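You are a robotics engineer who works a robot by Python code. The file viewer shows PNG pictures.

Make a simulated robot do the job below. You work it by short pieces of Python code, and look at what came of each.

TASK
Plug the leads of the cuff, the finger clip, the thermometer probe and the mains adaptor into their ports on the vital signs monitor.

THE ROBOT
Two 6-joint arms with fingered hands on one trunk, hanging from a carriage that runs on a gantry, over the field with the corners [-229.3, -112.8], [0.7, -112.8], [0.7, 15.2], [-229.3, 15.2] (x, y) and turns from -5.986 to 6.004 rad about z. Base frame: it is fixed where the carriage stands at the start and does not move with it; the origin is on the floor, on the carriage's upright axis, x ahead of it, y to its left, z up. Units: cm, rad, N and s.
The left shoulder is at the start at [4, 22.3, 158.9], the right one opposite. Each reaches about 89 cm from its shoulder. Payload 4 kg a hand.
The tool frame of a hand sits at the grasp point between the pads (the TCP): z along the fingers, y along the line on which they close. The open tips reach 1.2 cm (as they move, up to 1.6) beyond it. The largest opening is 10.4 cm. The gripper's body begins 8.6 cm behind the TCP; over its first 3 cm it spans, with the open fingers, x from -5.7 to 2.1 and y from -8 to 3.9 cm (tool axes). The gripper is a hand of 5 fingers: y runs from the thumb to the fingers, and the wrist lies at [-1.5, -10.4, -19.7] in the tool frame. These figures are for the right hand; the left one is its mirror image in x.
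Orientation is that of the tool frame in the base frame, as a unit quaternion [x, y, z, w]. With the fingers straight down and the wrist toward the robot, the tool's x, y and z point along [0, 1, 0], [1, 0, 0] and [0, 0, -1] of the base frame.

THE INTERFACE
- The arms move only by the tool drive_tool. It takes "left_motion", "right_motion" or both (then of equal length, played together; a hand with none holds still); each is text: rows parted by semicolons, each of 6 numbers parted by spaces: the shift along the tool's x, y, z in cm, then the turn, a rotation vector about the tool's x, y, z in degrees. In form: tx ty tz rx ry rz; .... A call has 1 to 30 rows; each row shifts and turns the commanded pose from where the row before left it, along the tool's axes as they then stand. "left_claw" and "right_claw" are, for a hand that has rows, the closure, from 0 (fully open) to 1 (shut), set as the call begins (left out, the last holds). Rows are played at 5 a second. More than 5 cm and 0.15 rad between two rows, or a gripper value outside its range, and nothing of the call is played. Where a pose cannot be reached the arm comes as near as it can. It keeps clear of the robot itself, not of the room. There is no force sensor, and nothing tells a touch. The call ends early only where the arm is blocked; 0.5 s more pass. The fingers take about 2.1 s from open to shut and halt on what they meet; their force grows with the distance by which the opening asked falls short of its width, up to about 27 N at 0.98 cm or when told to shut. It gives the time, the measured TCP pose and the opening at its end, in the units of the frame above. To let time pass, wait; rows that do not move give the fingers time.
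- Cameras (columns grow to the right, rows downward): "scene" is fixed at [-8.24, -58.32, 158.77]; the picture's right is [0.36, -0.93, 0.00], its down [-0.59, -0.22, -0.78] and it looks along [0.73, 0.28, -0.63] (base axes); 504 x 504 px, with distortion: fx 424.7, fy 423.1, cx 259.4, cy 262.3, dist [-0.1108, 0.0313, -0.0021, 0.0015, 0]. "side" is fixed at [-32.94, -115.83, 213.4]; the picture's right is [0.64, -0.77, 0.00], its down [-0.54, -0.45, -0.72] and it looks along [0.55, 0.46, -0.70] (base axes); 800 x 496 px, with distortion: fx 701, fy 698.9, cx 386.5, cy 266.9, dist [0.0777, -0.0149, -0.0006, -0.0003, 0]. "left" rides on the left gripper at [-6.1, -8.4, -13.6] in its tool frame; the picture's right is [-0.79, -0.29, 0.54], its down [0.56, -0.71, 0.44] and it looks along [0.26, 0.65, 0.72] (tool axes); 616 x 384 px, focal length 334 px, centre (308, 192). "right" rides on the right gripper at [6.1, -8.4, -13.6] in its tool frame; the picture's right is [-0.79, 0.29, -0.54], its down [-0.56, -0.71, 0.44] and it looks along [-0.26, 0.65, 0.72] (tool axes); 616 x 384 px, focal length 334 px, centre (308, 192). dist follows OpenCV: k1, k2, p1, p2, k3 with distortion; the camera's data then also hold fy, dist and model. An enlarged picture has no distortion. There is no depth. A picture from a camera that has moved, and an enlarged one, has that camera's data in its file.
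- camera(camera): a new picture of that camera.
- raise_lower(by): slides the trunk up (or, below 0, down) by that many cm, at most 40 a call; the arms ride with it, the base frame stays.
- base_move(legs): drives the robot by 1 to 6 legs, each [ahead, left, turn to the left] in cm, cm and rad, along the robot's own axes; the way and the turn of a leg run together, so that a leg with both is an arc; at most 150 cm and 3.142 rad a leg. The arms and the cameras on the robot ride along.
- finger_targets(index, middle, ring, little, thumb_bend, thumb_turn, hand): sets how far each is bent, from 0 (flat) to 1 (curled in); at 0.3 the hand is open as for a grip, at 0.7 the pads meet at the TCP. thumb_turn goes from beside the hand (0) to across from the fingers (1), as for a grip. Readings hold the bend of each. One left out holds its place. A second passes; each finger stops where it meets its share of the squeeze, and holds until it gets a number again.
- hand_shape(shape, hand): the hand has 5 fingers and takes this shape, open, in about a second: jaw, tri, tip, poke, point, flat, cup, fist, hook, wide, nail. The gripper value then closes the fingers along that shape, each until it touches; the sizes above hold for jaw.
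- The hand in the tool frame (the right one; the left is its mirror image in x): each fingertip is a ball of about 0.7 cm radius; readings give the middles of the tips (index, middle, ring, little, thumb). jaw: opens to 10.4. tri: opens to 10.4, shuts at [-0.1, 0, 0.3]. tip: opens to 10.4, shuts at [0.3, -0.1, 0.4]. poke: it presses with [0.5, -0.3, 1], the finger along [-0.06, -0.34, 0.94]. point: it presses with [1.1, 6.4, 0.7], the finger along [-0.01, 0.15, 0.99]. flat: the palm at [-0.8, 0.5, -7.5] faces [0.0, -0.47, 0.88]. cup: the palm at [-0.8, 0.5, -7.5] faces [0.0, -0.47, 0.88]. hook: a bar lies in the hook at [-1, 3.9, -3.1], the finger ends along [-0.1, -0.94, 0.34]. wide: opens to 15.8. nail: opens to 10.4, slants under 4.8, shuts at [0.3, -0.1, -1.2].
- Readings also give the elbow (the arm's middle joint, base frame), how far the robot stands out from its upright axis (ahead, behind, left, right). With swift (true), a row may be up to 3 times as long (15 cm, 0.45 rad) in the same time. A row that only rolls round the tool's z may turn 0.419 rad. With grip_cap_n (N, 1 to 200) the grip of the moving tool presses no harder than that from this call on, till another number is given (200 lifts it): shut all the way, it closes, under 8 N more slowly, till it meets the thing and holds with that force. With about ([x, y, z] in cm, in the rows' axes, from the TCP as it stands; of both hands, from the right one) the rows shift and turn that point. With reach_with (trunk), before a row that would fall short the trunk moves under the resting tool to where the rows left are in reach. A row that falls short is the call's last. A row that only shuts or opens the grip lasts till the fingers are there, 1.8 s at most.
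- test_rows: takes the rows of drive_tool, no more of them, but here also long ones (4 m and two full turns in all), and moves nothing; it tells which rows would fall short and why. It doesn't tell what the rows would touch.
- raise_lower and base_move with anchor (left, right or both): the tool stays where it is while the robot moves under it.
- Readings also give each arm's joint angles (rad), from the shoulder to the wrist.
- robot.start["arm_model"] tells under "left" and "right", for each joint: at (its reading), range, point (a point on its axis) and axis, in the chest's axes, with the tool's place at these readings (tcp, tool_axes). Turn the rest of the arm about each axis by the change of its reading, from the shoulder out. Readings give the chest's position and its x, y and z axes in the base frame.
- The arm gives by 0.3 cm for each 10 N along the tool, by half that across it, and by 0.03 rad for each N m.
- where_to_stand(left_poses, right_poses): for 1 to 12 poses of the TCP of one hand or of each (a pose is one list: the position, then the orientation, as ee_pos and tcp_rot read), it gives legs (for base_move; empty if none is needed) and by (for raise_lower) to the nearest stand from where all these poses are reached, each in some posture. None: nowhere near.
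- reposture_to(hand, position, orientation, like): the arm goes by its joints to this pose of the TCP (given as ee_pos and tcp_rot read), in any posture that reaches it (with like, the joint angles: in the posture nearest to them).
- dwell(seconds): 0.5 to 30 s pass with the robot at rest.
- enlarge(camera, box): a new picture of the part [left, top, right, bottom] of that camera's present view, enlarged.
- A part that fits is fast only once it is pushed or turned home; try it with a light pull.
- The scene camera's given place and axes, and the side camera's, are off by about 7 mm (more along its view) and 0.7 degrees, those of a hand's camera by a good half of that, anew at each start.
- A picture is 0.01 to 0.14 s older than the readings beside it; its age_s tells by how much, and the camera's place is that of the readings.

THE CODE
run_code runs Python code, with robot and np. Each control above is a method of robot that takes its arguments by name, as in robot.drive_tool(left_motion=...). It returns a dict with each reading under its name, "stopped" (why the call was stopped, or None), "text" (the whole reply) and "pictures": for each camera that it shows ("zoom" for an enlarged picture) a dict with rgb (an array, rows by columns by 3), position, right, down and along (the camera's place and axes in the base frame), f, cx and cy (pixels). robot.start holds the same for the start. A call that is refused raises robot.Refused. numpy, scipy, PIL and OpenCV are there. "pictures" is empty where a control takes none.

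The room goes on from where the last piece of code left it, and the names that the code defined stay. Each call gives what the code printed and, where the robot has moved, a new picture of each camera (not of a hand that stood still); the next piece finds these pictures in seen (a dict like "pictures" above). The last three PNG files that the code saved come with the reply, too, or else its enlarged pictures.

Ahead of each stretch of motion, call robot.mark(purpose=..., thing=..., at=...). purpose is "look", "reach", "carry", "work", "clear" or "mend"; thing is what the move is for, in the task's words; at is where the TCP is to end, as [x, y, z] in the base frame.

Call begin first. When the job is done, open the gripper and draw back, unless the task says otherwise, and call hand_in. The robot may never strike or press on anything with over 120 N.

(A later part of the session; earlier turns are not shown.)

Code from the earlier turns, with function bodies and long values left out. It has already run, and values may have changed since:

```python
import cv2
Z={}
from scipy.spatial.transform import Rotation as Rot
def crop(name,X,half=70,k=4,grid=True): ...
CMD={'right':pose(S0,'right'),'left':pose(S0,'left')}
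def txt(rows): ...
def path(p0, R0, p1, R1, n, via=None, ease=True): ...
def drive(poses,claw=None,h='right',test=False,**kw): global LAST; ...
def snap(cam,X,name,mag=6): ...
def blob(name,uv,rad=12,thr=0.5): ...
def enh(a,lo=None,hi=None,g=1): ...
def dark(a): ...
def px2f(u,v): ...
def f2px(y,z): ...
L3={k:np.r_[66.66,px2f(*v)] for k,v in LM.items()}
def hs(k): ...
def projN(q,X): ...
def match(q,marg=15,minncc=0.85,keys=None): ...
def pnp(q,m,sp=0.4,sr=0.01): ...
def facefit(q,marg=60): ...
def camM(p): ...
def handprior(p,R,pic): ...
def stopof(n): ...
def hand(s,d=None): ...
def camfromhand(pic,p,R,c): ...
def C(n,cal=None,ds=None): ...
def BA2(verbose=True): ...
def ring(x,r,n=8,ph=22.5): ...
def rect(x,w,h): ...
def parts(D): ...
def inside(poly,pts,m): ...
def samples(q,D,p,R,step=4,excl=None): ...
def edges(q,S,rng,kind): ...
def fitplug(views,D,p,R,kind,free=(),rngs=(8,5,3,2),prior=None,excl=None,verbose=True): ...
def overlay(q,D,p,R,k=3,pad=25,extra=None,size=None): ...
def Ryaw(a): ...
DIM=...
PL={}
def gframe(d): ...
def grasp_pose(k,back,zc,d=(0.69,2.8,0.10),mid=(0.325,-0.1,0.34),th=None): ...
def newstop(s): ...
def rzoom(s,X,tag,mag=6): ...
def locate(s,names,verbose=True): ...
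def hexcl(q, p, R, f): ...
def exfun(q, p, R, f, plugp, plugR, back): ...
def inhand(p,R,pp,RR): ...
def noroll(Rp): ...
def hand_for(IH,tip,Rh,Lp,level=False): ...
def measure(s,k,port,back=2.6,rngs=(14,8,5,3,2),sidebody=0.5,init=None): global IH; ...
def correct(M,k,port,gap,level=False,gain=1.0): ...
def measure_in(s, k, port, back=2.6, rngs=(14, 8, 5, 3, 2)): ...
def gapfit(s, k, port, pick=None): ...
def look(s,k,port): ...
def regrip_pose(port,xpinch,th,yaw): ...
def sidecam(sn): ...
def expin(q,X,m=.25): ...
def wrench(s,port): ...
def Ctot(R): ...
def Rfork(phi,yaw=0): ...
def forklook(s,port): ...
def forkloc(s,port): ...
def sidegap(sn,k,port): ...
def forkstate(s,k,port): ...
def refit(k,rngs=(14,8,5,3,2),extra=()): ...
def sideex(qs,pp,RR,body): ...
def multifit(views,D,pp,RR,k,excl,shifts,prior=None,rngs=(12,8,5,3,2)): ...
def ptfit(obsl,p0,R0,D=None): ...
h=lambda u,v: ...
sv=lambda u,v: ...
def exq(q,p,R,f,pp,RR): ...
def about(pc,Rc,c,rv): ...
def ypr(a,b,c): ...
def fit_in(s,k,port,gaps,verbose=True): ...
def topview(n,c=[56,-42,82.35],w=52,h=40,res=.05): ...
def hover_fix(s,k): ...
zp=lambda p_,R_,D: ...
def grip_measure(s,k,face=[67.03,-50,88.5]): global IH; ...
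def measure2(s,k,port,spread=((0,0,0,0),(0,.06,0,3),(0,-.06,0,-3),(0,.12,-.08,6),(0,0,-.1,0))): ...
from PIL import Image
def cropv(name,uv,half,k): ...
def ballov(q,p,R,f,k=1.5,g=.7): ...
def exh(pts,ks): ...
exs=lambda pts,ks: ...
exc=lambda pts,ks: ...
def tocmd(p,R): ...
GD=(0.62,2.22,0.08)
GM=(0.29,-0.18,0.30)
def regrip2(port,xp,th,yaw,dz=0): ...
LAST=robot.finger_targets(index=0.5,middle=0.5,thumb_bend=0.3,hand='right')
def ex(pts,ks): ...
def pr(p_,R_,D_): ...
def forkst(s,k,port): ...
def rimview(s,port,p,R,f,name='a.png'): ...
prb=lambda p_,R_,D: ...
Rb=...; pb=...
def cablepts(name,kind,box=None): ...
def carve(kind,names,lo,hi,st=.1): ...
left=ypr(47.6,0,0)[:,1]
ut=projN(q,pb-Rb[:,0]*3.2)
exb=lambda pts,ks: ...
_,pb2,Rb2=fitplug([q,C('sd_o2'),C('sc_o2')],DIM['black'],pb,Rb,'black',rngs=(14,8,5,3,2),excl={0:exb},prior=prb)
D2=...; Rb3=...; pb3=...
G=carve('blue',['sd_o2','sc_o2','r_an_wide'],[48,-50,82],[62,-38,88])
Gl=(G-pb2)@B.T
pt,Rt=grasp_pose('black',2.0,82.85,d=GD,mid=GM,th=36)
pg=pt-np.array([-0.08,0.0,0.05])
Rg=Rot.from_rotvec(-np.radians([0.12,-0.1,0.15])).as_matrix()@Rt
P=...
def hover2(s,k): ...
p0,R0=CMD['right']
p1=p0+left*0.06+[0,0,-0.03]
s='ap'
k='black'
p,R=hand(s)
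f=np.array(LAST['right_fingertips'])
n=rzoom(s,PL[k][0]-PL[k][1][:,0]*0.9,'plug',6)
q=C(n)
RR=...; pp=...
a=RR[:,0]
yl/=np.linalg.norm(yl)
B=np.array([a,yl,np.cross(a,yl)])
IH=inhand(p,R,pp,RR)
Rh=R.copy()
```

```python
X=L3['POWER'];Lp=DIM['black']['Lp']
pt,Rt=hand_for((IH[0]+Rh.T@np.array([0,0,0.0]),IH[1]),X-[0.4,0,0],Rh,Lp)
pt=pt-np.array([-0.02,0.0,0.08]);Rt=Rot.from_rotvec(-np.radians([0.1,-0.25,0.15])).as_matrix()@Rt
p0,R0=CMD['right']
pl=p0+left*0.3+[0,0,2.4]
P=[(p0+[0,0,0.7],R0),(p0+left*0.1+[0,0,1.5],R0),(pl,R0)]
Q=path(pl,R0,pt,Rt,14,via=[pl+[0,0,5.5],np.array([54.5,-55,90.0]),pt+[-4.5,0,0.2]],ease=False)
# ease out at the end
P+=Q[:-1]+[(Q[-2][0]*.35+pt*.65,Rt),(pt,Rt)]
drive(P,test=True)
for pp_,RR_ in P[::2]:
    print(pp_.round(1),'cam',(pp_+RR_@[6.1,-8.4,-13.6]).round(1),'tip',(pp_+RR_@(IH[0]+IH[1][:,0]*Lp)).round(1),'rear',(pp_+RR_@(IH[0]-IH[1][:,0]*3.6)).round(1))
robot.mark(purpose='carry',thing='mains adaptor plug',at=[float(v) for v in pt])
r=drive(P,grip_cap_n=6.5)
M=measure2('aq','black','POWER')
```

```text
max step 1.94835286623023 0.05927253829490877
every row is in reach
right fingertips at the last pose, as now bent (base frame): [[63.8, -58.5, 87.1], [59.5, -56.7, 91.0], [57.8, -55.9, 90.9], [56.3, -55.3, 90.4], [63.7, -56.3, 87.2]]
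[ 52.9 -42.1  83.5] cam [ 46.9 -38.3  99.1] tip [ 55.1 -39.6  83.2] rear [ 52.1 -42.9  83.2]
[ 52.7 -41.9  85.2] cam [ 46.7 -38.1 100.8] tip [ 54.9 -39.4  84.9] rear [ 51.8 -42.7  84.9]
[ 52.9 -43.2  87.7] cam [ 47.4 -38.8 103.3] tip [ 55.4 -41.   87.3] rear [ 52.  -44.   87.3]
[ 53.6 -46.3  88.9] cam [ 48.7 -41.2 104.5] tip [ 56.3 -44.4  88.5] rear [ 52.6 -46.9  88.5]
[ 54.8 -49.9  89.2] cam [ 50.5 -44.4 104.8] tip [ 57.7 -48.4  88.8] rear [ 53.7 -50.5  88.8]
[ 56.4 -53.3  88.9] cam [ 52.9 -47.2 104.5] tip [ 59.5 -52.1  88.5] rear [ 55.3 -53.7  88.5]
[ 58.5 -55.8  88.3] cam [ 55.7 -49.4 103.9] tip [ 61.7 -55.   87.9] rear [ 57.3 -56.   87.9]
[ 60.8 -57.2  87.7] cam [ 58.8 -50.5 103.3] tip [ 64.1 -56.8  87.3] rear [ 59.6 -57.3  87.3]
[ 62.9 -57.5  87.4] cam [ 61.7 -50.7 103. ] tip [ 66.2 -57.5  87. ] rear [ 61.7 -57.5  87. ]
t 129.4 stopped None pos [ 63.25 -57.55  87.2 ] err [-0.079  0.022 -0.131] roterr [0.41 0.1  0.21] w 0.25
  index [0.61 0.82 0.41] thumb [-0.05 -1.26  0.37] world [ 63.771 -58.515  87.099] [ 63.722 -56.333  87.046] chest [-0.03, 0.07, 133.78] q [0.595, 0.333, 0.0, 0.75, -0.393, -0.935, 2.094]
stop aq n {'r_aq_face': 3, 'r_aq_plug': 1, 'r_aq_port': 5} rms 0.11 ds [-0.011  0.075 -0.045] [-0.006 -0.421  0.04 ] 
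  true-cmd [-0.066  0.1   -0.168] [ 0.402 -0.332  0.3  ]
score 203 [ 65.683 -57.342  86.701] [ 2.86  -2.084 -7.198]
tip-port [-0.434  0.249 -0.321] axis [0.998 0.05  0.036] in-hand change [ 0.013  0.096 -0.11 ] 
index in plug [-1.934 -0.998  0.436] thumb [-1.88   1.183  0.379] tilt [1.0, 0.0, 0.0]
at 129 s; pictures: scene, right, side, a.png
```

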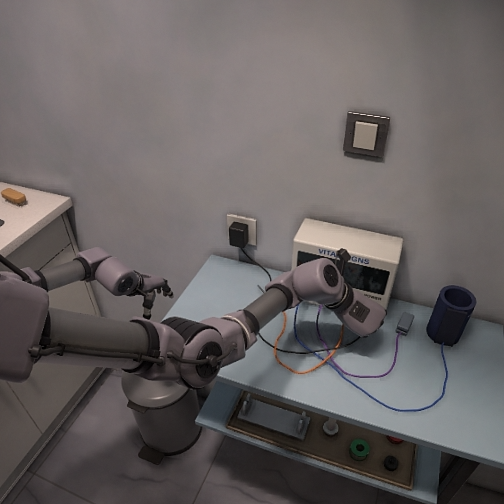

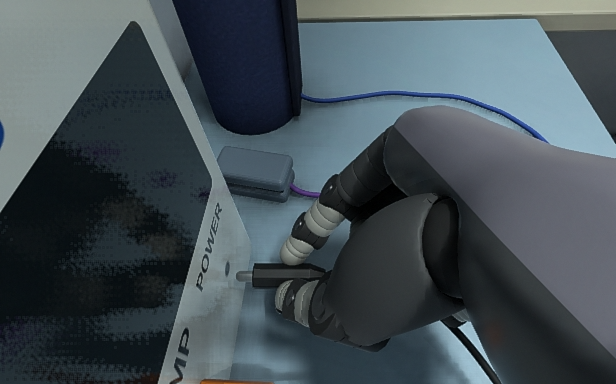

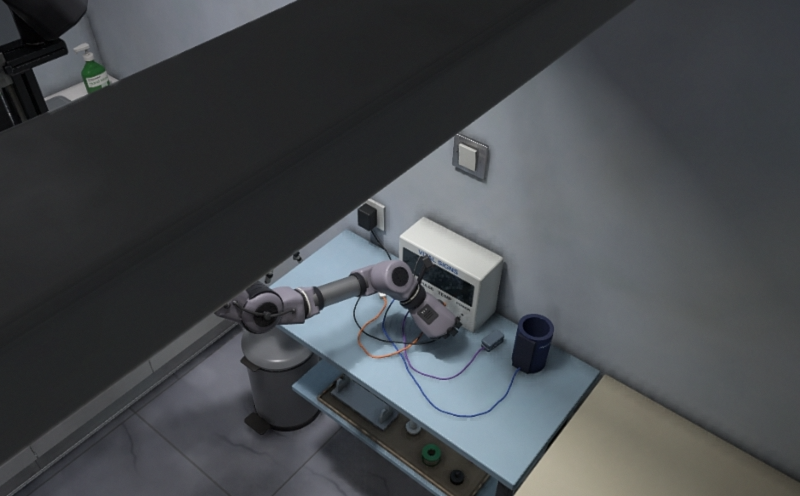

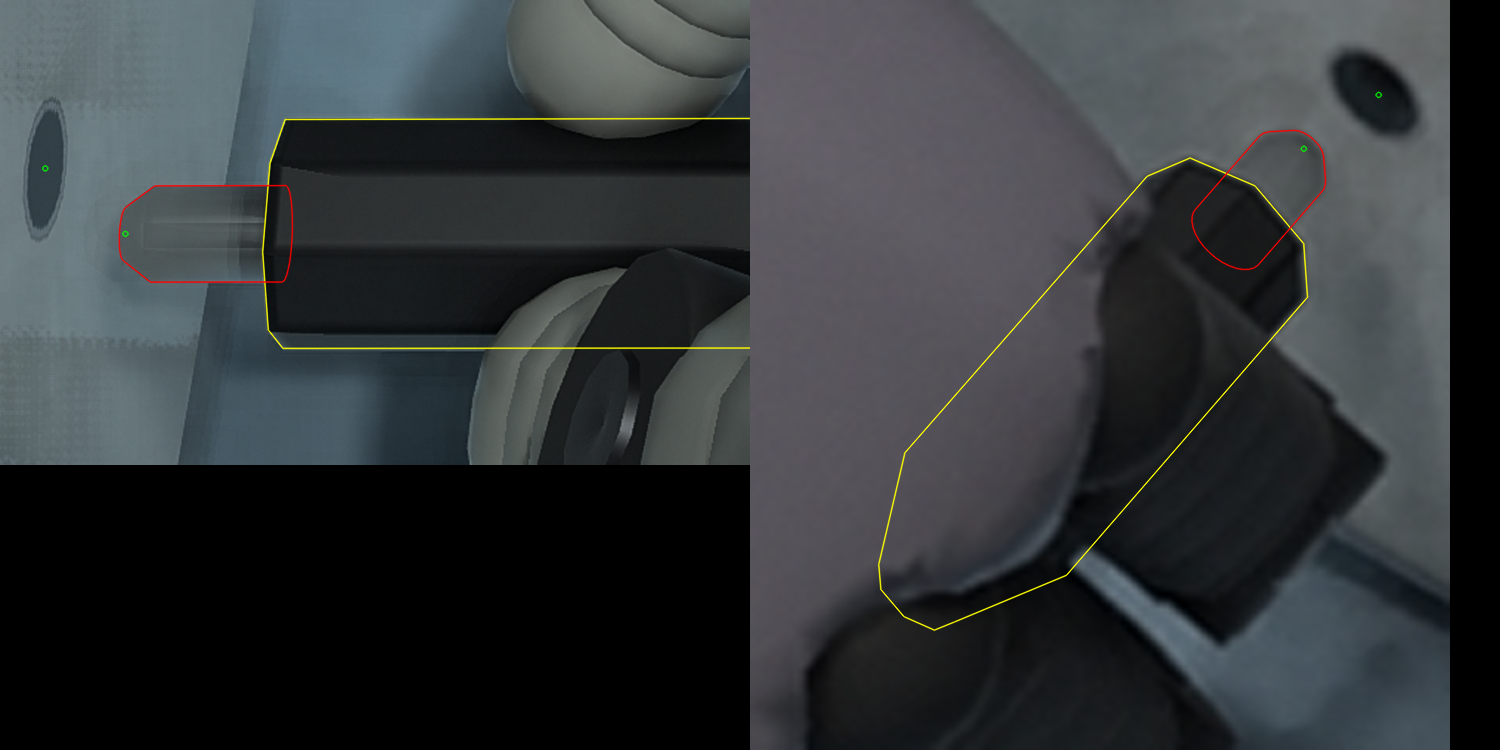

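```python
IH=M['ih']
p1,R1=correct(M,'black','POWER',0.2,gain=0.7)
p1=p1+[0,0.0,-0.04]
print(p1-CMD['right'][0])
P=[(p1-[0.12,0,0],R1),(p1,R1),(p1+[0.15,0,0],R1),(p1+[0.33,0,0],R1),(p1+[0.52,0,0],R1)]
robot.mark(purpose='work',thing='mains adaptor plug into POWER',at=[float(v) for v in P[-1][0]])
r=drive(P,grip_cap_n=6.5)
M2=measure2('ar','black','POWER');print(gapfit('ar','black','POWER'),sidegap('sd_ar','black','POWER'))
p,R=hand('ar');f=np.array(LAST['right_fingertips'])
Image.fromarray(ballov(C('r_ar_plug'),p,R,f,2,g=.6)).save('b.png')
```

```text
[ 0.242 -0.133  0.366]
t 130.9 stopped None pos [ 63.91 -57.73  87.65] err [-0.181 -0.025 -0.047] roterr [0.2  0.09 0.12] w 0.25
  index [0.61 0.82 0.41] thumb [-0.05 -1.26  0.37] world [ 64.393 -58.713  87.54 ] [ 64.422 -56.532  87.479] chest [-0.07, 0.07, 133.78] q [0.668, 0.319, 0.0, 0.653, -0.438, -0.949, 2.124]
stop ar n {'r_ar_face': 3, 'r_ar_plug': 2, 'r_ar_port': 4} rms 0.06 ds [ 0.066  0.085 -0.004] [-0.014  0.004  0.029] 
  true-cmd [-0.129  0.074 -0.035] [0.166 0.049 0.14 ]
score 160 [ 66.278 -57.549  87.122] [ 1.805  0.328 -3.514]
tip-port [0.162 0.025 0.061] axis [ 0.999  0.031 -0.006] in-hand change [-0.092  0.044  0.   ] 
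index in plug [-1.867 -1.006  0.42 ] thumb [-1.77   1.173  0.358] tilt [1.0, -0.0001, -0.0004]
-0.7400000000000009 -0.7100000000000009
at 131 s; pictures: scene, right, side, a.png, b.png
```

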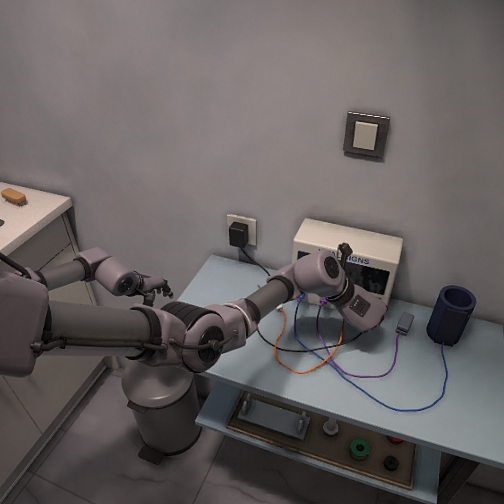

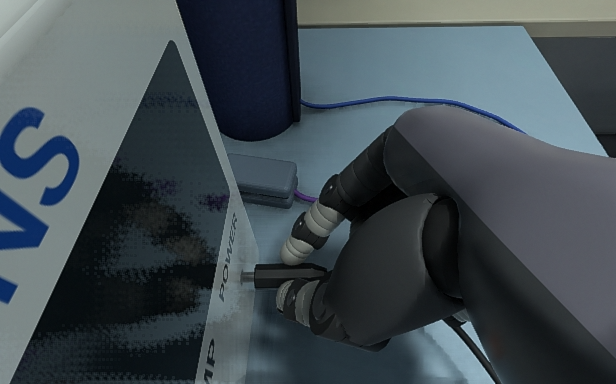

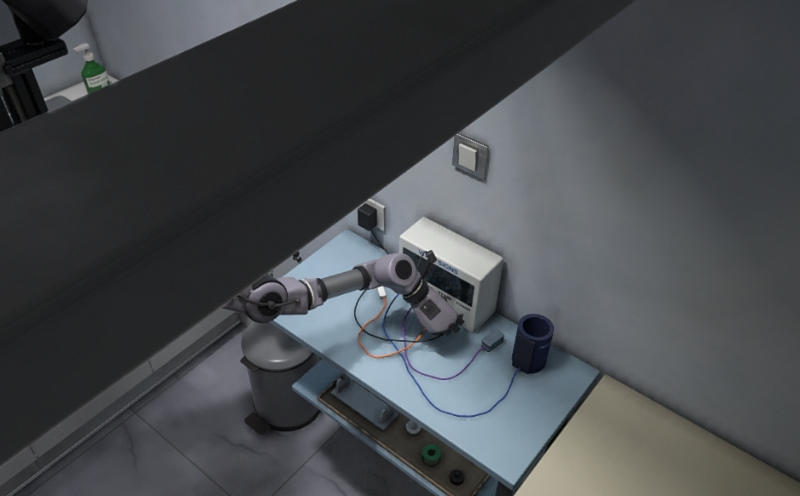

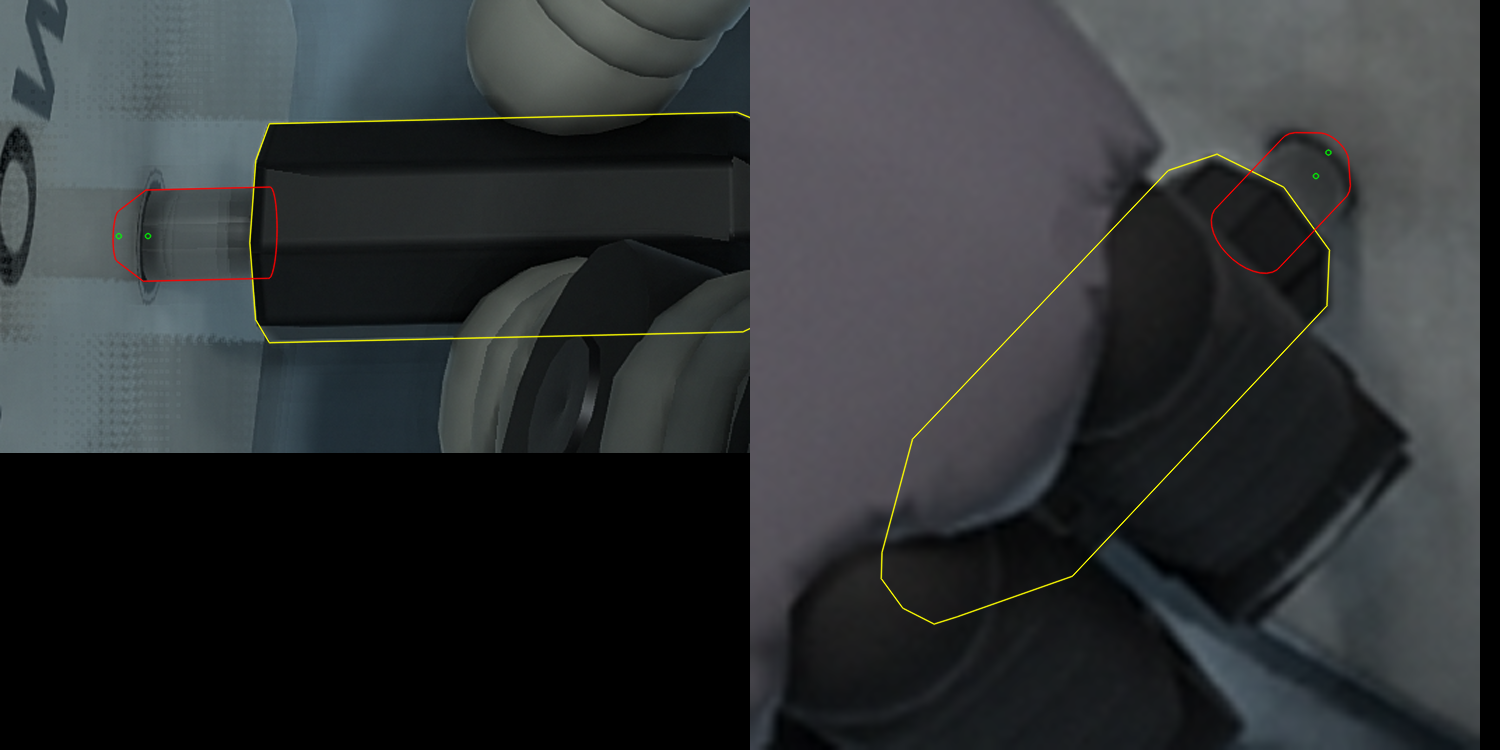

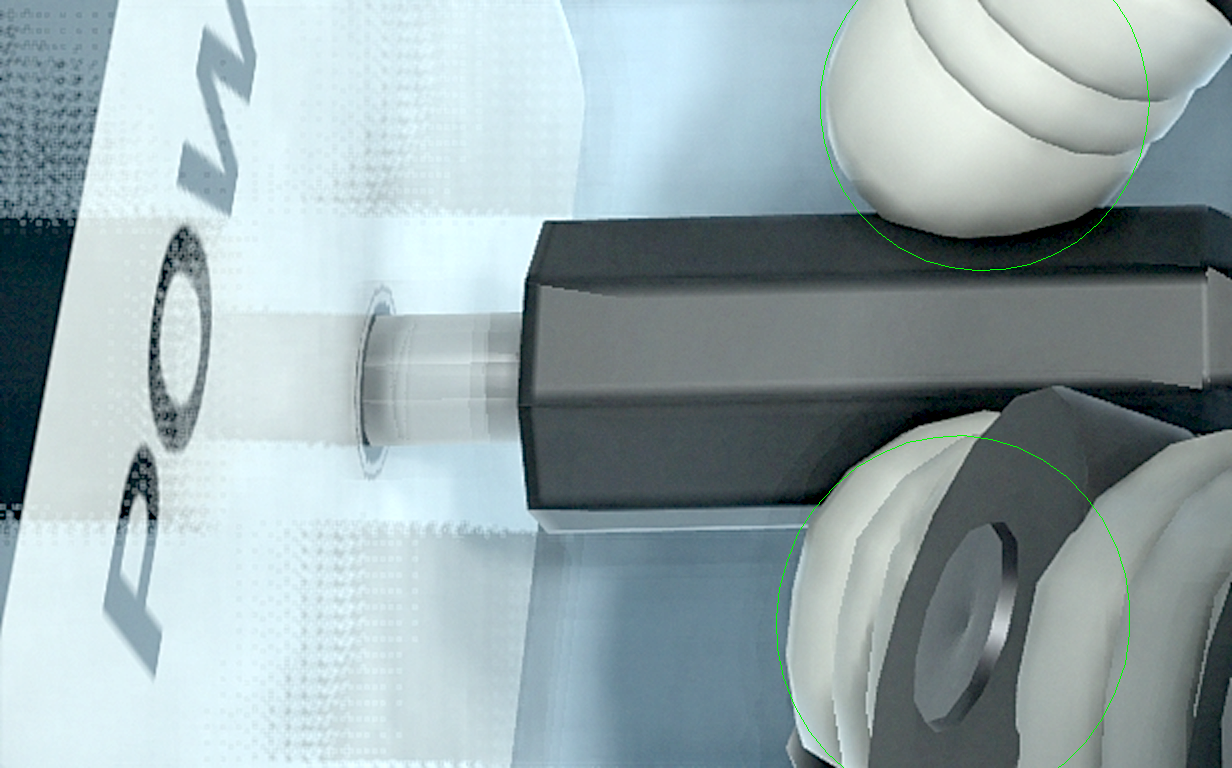

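```python
IH=M2['ih']
p0,R0=CMD['right'];pin=p0+R0@np.array([0.28,-0.2,0.38])
P=[]
for x,s in ((0.15,0.3),(0.42,0.65),(0.7,0.9),(0.95,1.0)):
    pa,Ra=about(p0,R0,pin,[0,0,-2.6*s]);P.append((pa+np.array([x,0.2*s,0.03*s]),Ra))
r=drive(P,grip_cap_n=18);print(r['chest axes'][0])
pa,Ra=about(p0,R0,pin,[0,0,-1.5])
r=drive([(pa+[0.55,0.12,0.0],Ra)],grip_cap_n=9);print(r['chest axes'][0])
look('as','black','POWER')
g=-gapfit('as','black','POWER')
p1,R1=fit_in('as','black','POWER',[g]);print(sidegap('sd_as','black','POWER'))
p,R=hand('as');f=np.array(LAST['right_fingertips'])
Image.fromarray(ballov(C('r_as_plug6'),p,R,f,2,g=.6)).save('b.png')
```

```text
t 132.2 stopped None pos [ 65.13 -57.54  87.92] err [ 0.093 -0.057  0.193] roterr [ 0.04 -0.46  0.23] w 0.04
  index [ 0.48 -0.16  0.03] thumb [-0.42 -0.23  0.02] world [ 65.563 -57.55   88.183] [ 64.893 -57.187  87.699] chest [-0.0, 0.03, 133.79] q [0.738, 0.302, 0.0, 0.534, -0.503, -0.93, 2.201]
[1.0, 0.0004, 0.0002]
t 133.0 stopped None pos [ 64.68 -57.64  87.85] err [ 0.041 -0.068  0.153] roterr [ 0.07 -0.12 -0.01] w 0.0
  index [ 0.54 -0.04  0.17] thumb [-0.43 -0.34  0.07] world [ 65.204 -57.785  88.013] [ 64.49  -57.186  87.598] chest [-0.01, 0.05, 133.78] q [0.71, 0.309, 0.0, 0.585, -0.473, -0.941, 2.162]
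[1.0, 0.0, 0.0002]
stop as n {'r_as_face': 3, 'r_as_port': 1} rms 0.11 ds [0.059 0.05  0.021] [-0.009  0.002  0.007] 
  true-cmd [ 0.093 -0.077  0.154] [ 0.115 -0.12   0.104]
gap -0.7500000000000009 index [-1.77  -0.248  0.958] thumb [-2.485  0.35   0.544] tilt [1.0, 0.0, 0.0002]
  score 75 shoulder-port [-0.574 -0.001 -0.101] ypr [ -0.1 -10.2 -15.5]
  score 75 shoulder-port [-0.586  0.014 -0.065] ypr [ -1.5  -6.5 -16.1]
  score 75 shoulder-port [-0.581  0.012 -0.07 ] ypr [ -1.4  -7.  -16.3]
  index [-0.988 -0.576  1.142] thumb [-1.767  0.074  1.031]
-0.21500000000000047
at 133 s; pictures: scene, right, side, a.png, b.png
```

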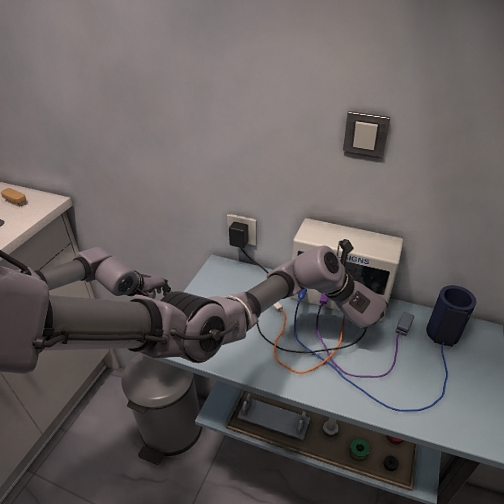

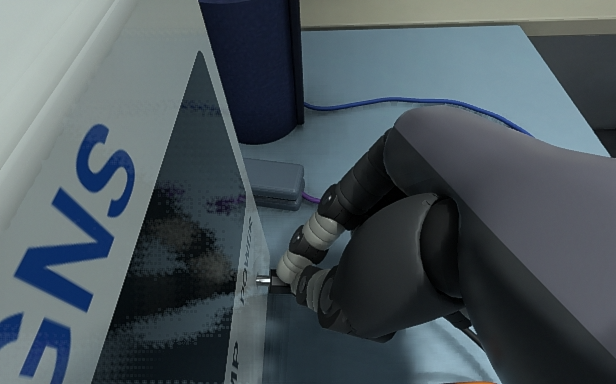

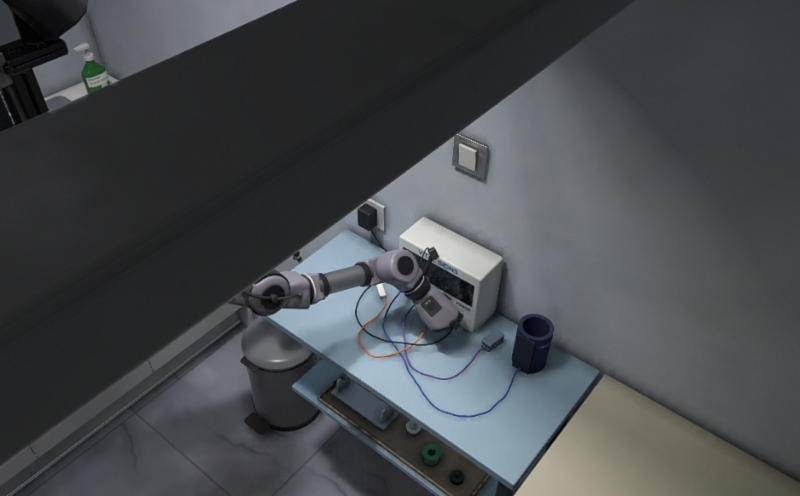

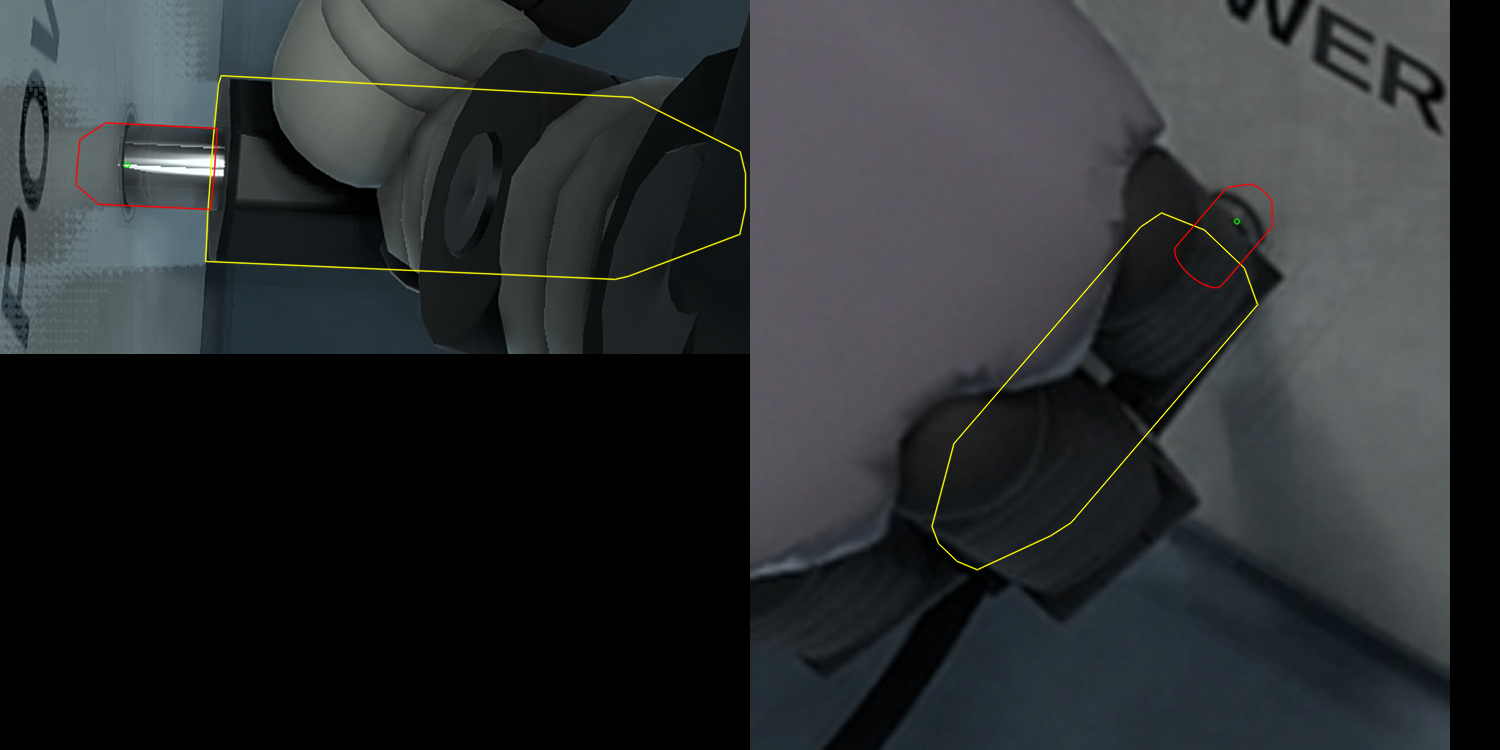

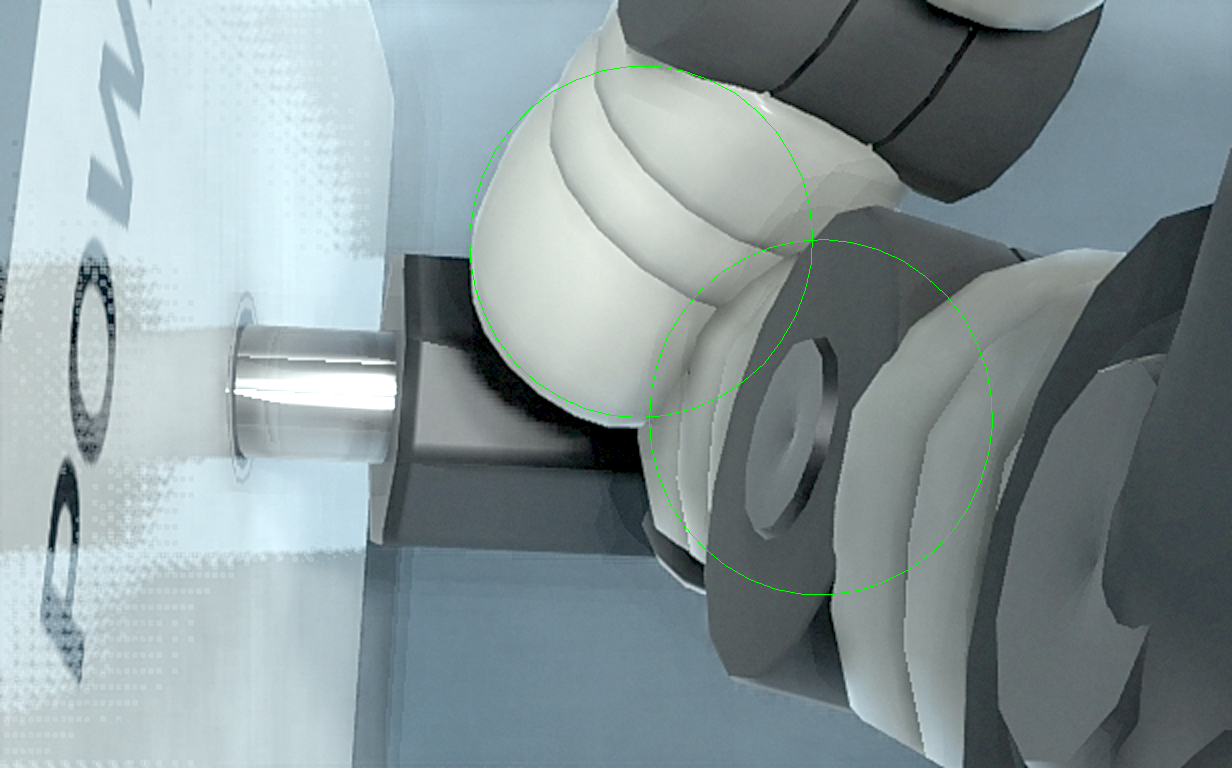

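```python
s='as';X=L3['POWER'];k='black';D=DIM[k]
ns=['r_as_face','r_as_port',rzoom(s,[67.03,-51,99.7],'top',3),rzoom(s,[67.03,-57.5,90],'lab',4)]
p,R=locate(s,ns)
q=C('r_as_plug6')
def ex(pts,ks):
    u,v=pts[:,0]*2,pts[:,1]*2
    return ((ks==0)&((u>630)|((u>465)&(v<430))))|((ks==1)&((u<245)|(u>375)))
def pr(p_,R_,D_):
    t=p_+R_[:,0]*((X[0]+.05-p_[0])/R_[0,0]);return np.repeat((t-X)[1:]/.03,8)
res=[]
for g in (.68,.78):
  for a,b in((0,-10),(3,-15),(5,-20),(0,-15),(-3,-10),(8,-25)):
    R0=ypr(a,b,0)
    _,p1,R1=fitplug([q],D,X-R0[:,0]*g,R0,k,rngs=(10,6,4,2),excl={0:ex},prior=pr,verbose=False)
    E=edges(q,samples(q,D,p1,R1,excl=ex),2,k);V=parts(D)
    sc=sum(abs((projN(q,(V[kk][i]*(1-t)+V[kk][j]*t)@R1.T+p1)-u)@nn)<.9 for kk,i,j,t,u,nn in E)
    res.append((sc,p1,R1))
res.sort(key=lambda t:-t[0])
for sc,p1,R1 in res[:6]: print('  score',sc,'shoulder-port',p1-X,'ypr',Rot.from_matrix(R1).as_euler('ZYX',degrees=True).round(1))
sc,p1,R1=res[0];f=np.array(LAST['right_fingertips'])
print('index',R1.T@(R@f[0]+p-p1),'thumb',R1.T@(R@f[4]+p-p1))
snap('scene',X+[-4,0,-1],'sc_as',6);snap('side',X+[-4,0,-1],'sd_as2',6)
Image.fromarray(enh(overlay(q,D,p1,R1,size=1000,pad=40,extra=[X]),g=.55)[:560]).save('a.png')
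Image.fromarray(np.hstack([enh(overlay(C('sd_as2'),D,p1,R1,size=700,pad=110,extra=[X]),g=.55),enh(overlay(C('sc_as'),D,p1,R1,size=700,pad=110,extra=[X]),g=.55)])).save('b.png')
print(LAST['right_bend'],LAST['right_fingertips'],LAST['chest axes'])
```

```text
stop as n {'r_as_face': 3, 'r_as_port': 1, 'r_as_lab': 2} rms 0.11 ds [0.056 0.058 0.038] [-0.015  0.001  0.012] 
  true-cmd [ 0.089 -0.07   0.171] [ 0.109 -0.121  0.109]
  score 88 shoulder-port [-0.581  0.01  -0.074] ypr [ -1.1  -6.9 -21.3]
  score 88 shoulder-port [-0.579  0.008 -0.077] ypr [ -1.   -7.2 -21.6]
  score 87 shoulder-port [-0.58   0.009 -0.075] ypr [ -1.1  -7.  -21.6]
  score 86 shoulder-port [-0.647  0.009 -0.109] ypr [ -1.1  -9.1 -18.1]
  score 83 shoulder-port [-0.646  0.005 -0.102] ypr [ -0.8  -8.5 -20.9]
  score 82 shoulder-port [-0.582 -0.003 -0.128] ypr [  0.  -11.6 -17.4]
index [-1.052 -0.686  1.004] thumb [-1.824 -0.025  0.915]
[0.72, 1.0, 1.0, 1.0, 0.71, 1.0] [[0.54, -0.04, 0.17], [-1.01, -0.26, -5.8], [-2.68, -0.42, -6.62], [-4.36, -0.72, -7.02], [-0.43, -0.34, 0.07]] [[1.0, 0.0, 0.0002], [0.0, 1.0, -0.0002], [-0.0002, 0.0002, 1.0]]
at 133 s; pictures: a.png, b.png
```

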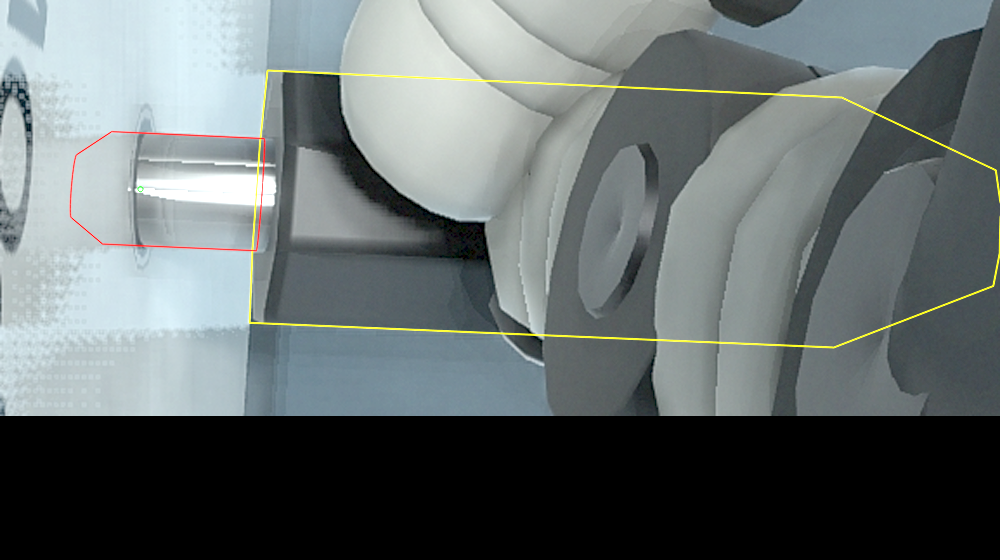

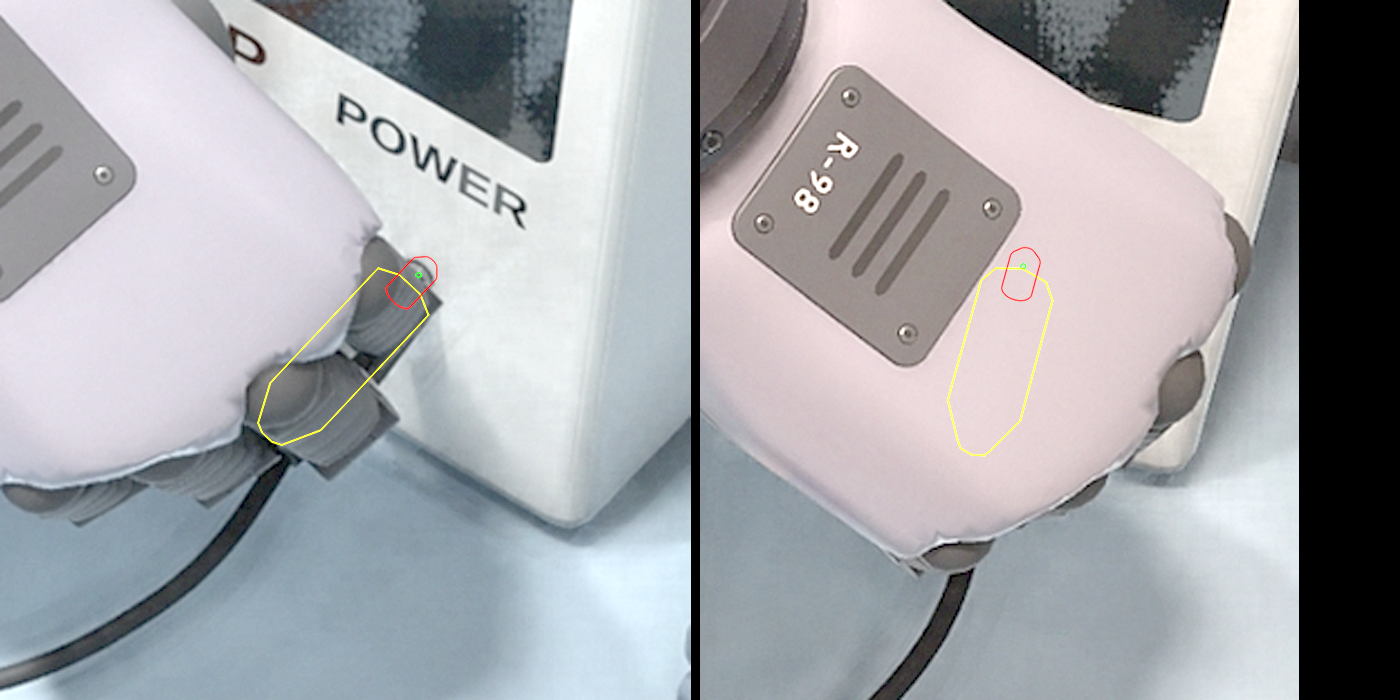

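```python
qs=sidecam('sd_as2')
uv=projN(qs,p1-R1[:,0]*3.63);print(uv)
im=cropv('sd_as2',uv+[5,10],50,9)
u0,v0=int(uv[0]+5)-50,int(uv[1]+10)-50
for pit in (-10,-15,-20,-25,-30):
    for yw in (0,5):
        Rr=ypr(yw,pit,0);c=X-Rr[:,0]*(3.63+.68);u=(projN(qs,c)-[u0,v0])*9
        cv2.circle(im,(int(u[0]),int(u[1])),4,(255,0,0) if yw==0 else (0,255,0),1);cv2.putText(im,str(pit),(int(u[0])+5,int(u[1])),0,.4,(255,255,0),1)
Image.fromarray(im).save('a.png')
Image.fromarray(enh(cv2.resize(C('r_as_plug6')['rgb'][90:320,60:360],None,fx=4,fy=4,interpolation=cv2.INTER_CUBIC),g=.5)).save('b.png')
```

```text
[397.408 243.278]
at 133 s; pictures: a.png, b.png
```

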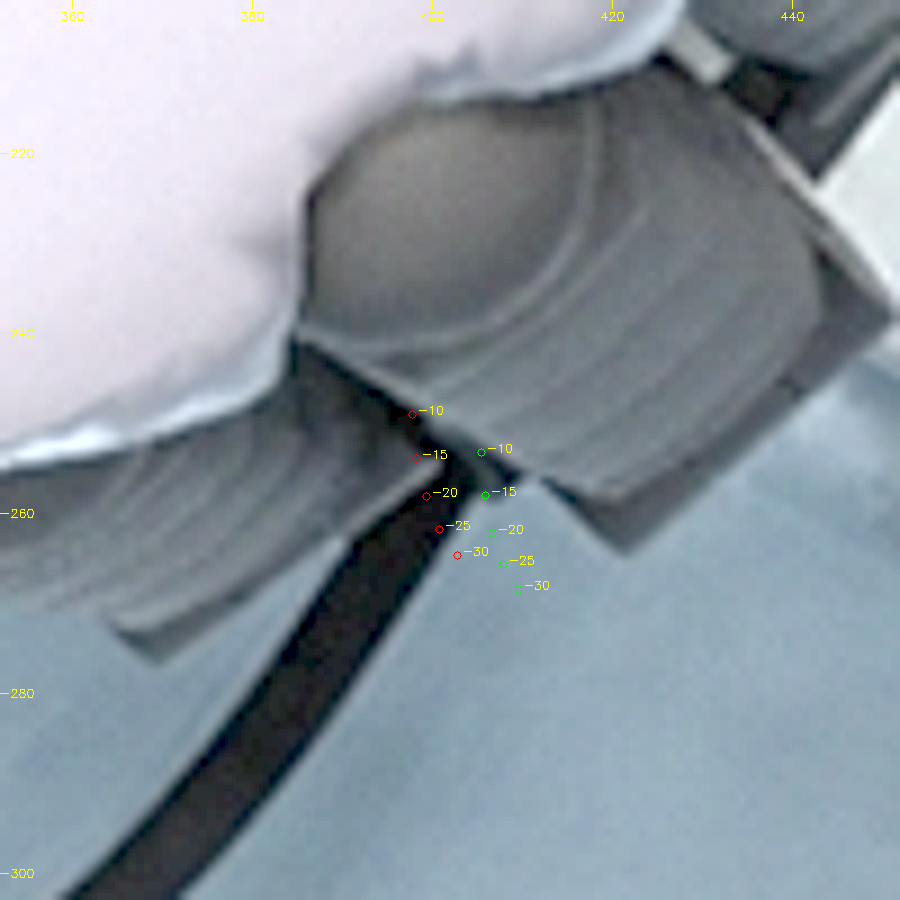

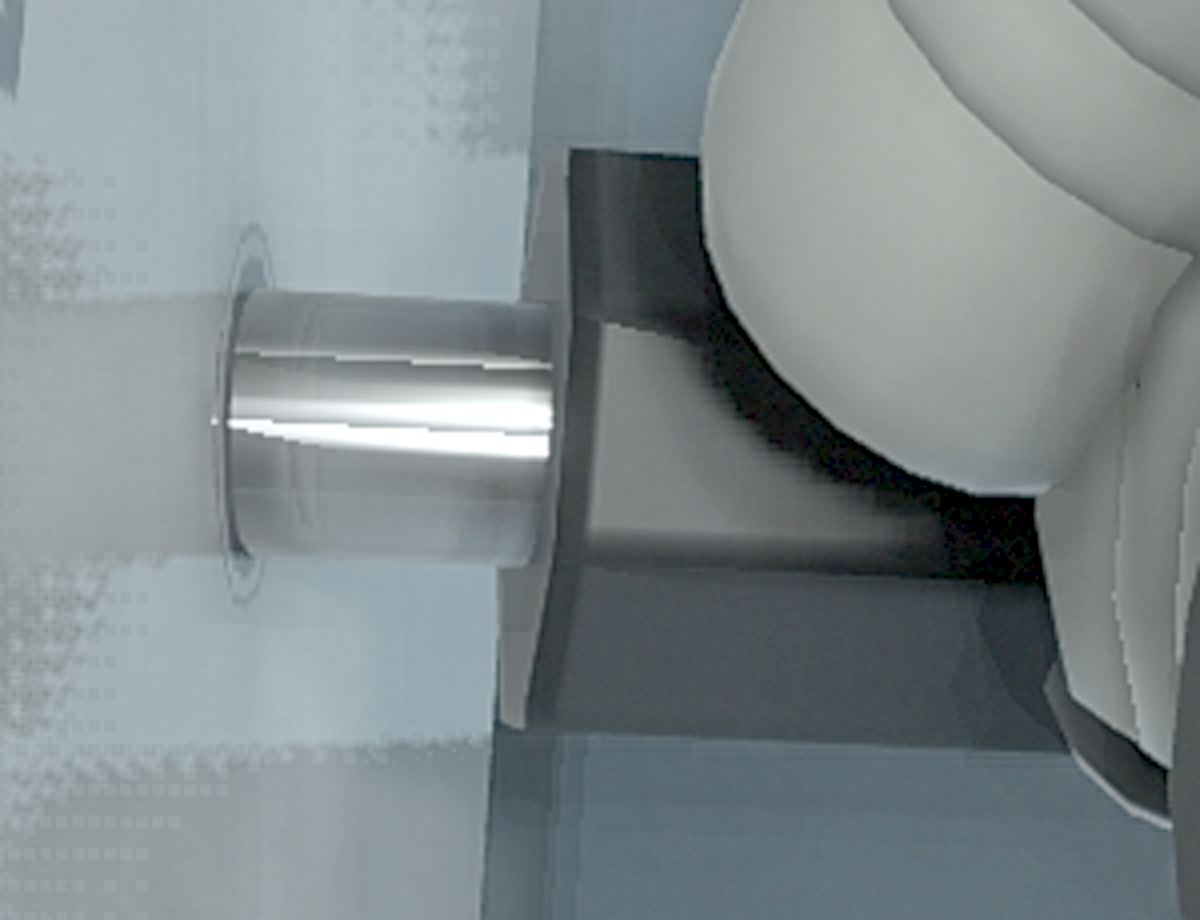

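```python
p0,R0=CMD['right']
robot.mark(purpose='mend',thing='mains adaptor plug: regrip after the pinch slid off',at=[float(v) for v in p0+[-0.3,0,-1.0]])
r=drive([(p0+[0,0,0.25],R0),(p0+[0,0,0.5],R0)])
r=drive([(p0+[-0.15,0,0.5],R0),(p0+[-0.3,0,0.45],R0),(p0+[-0.4,0,0.3],R0)],claw=0.79)
s='at'
newstop(s);ns=[rzoom(s,X+[0,-4,2.0],'face',2.2),rzoom(s,X+[0,0,2.5],'port',4),rzoom(s,[67.03,-53,89],'lab',3)]
p,R=locate(s,ns);f=np.array(LAST['right_fingertips'])
n=rzoom(s,X-[2,0,0.5],'plug6',5);snap('side',X+[-2,-1,0],'sd_'+s,6)
Image.fromarray(ballov(C(n),p,R,f,2,g=.55)).save('a.png')
Image.fromarray(enh(crop('sd_'+s,X-[2,0,0],128,3)[0],g=.6)).save('b.png')
print('index',R@f[0]+p-X,'thumb',R@f[4]+p-X)
```

```text
t 133.9 stopped None pos [ 64.6  -57.61  88.11] err [-0.039 -0.038 -0.087] roterr [0.15 0.11 0.26] w 0.0
  index [0.46 0.05 0.34] thumb [-0.27 -0.54  0.16] world [ 65.132 -57.824  88.075] [ 64.64  -57.024  87.898] chest [-0.03, 0.07, 133.78] q [0.703, 0.312, 0.0, 0.607, -0.463, -0.956, 2.152]
t 135.0 stopped None pos [ 64.18 -57.62  87.97] err [-0.059 -0.048 -0.027] roterr [0.15 0.11 0.26] w 2.16
  index [0.68 1.78 0.37] thumb [ 0.02 -1.92  0.31] world [ 64.388 -59.543  87.81 ] [ 64.935 -55.828  87.969] chest [-0.04, 0.07, 133.78] q [0.684, 0.314, 0.0, 0.637, -0.454, -0.969, 2.147]
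stop at n {'r_at_face': 3, 'r_at_port': 2, 'r_at_lab': 2} rms 0.1 ds [-0.036  0.033  0.02 ] [-0.006 -0.003 -0.024] 
  true-cmd [-0.064 -0.033  0.002] [0.201 0.092 0.209]
index [-2.644 -1.983  0.782] thumb [-2.093  1.732  0.944]
at 135 s; pictures: scene, right, side, a.png, b.png
```

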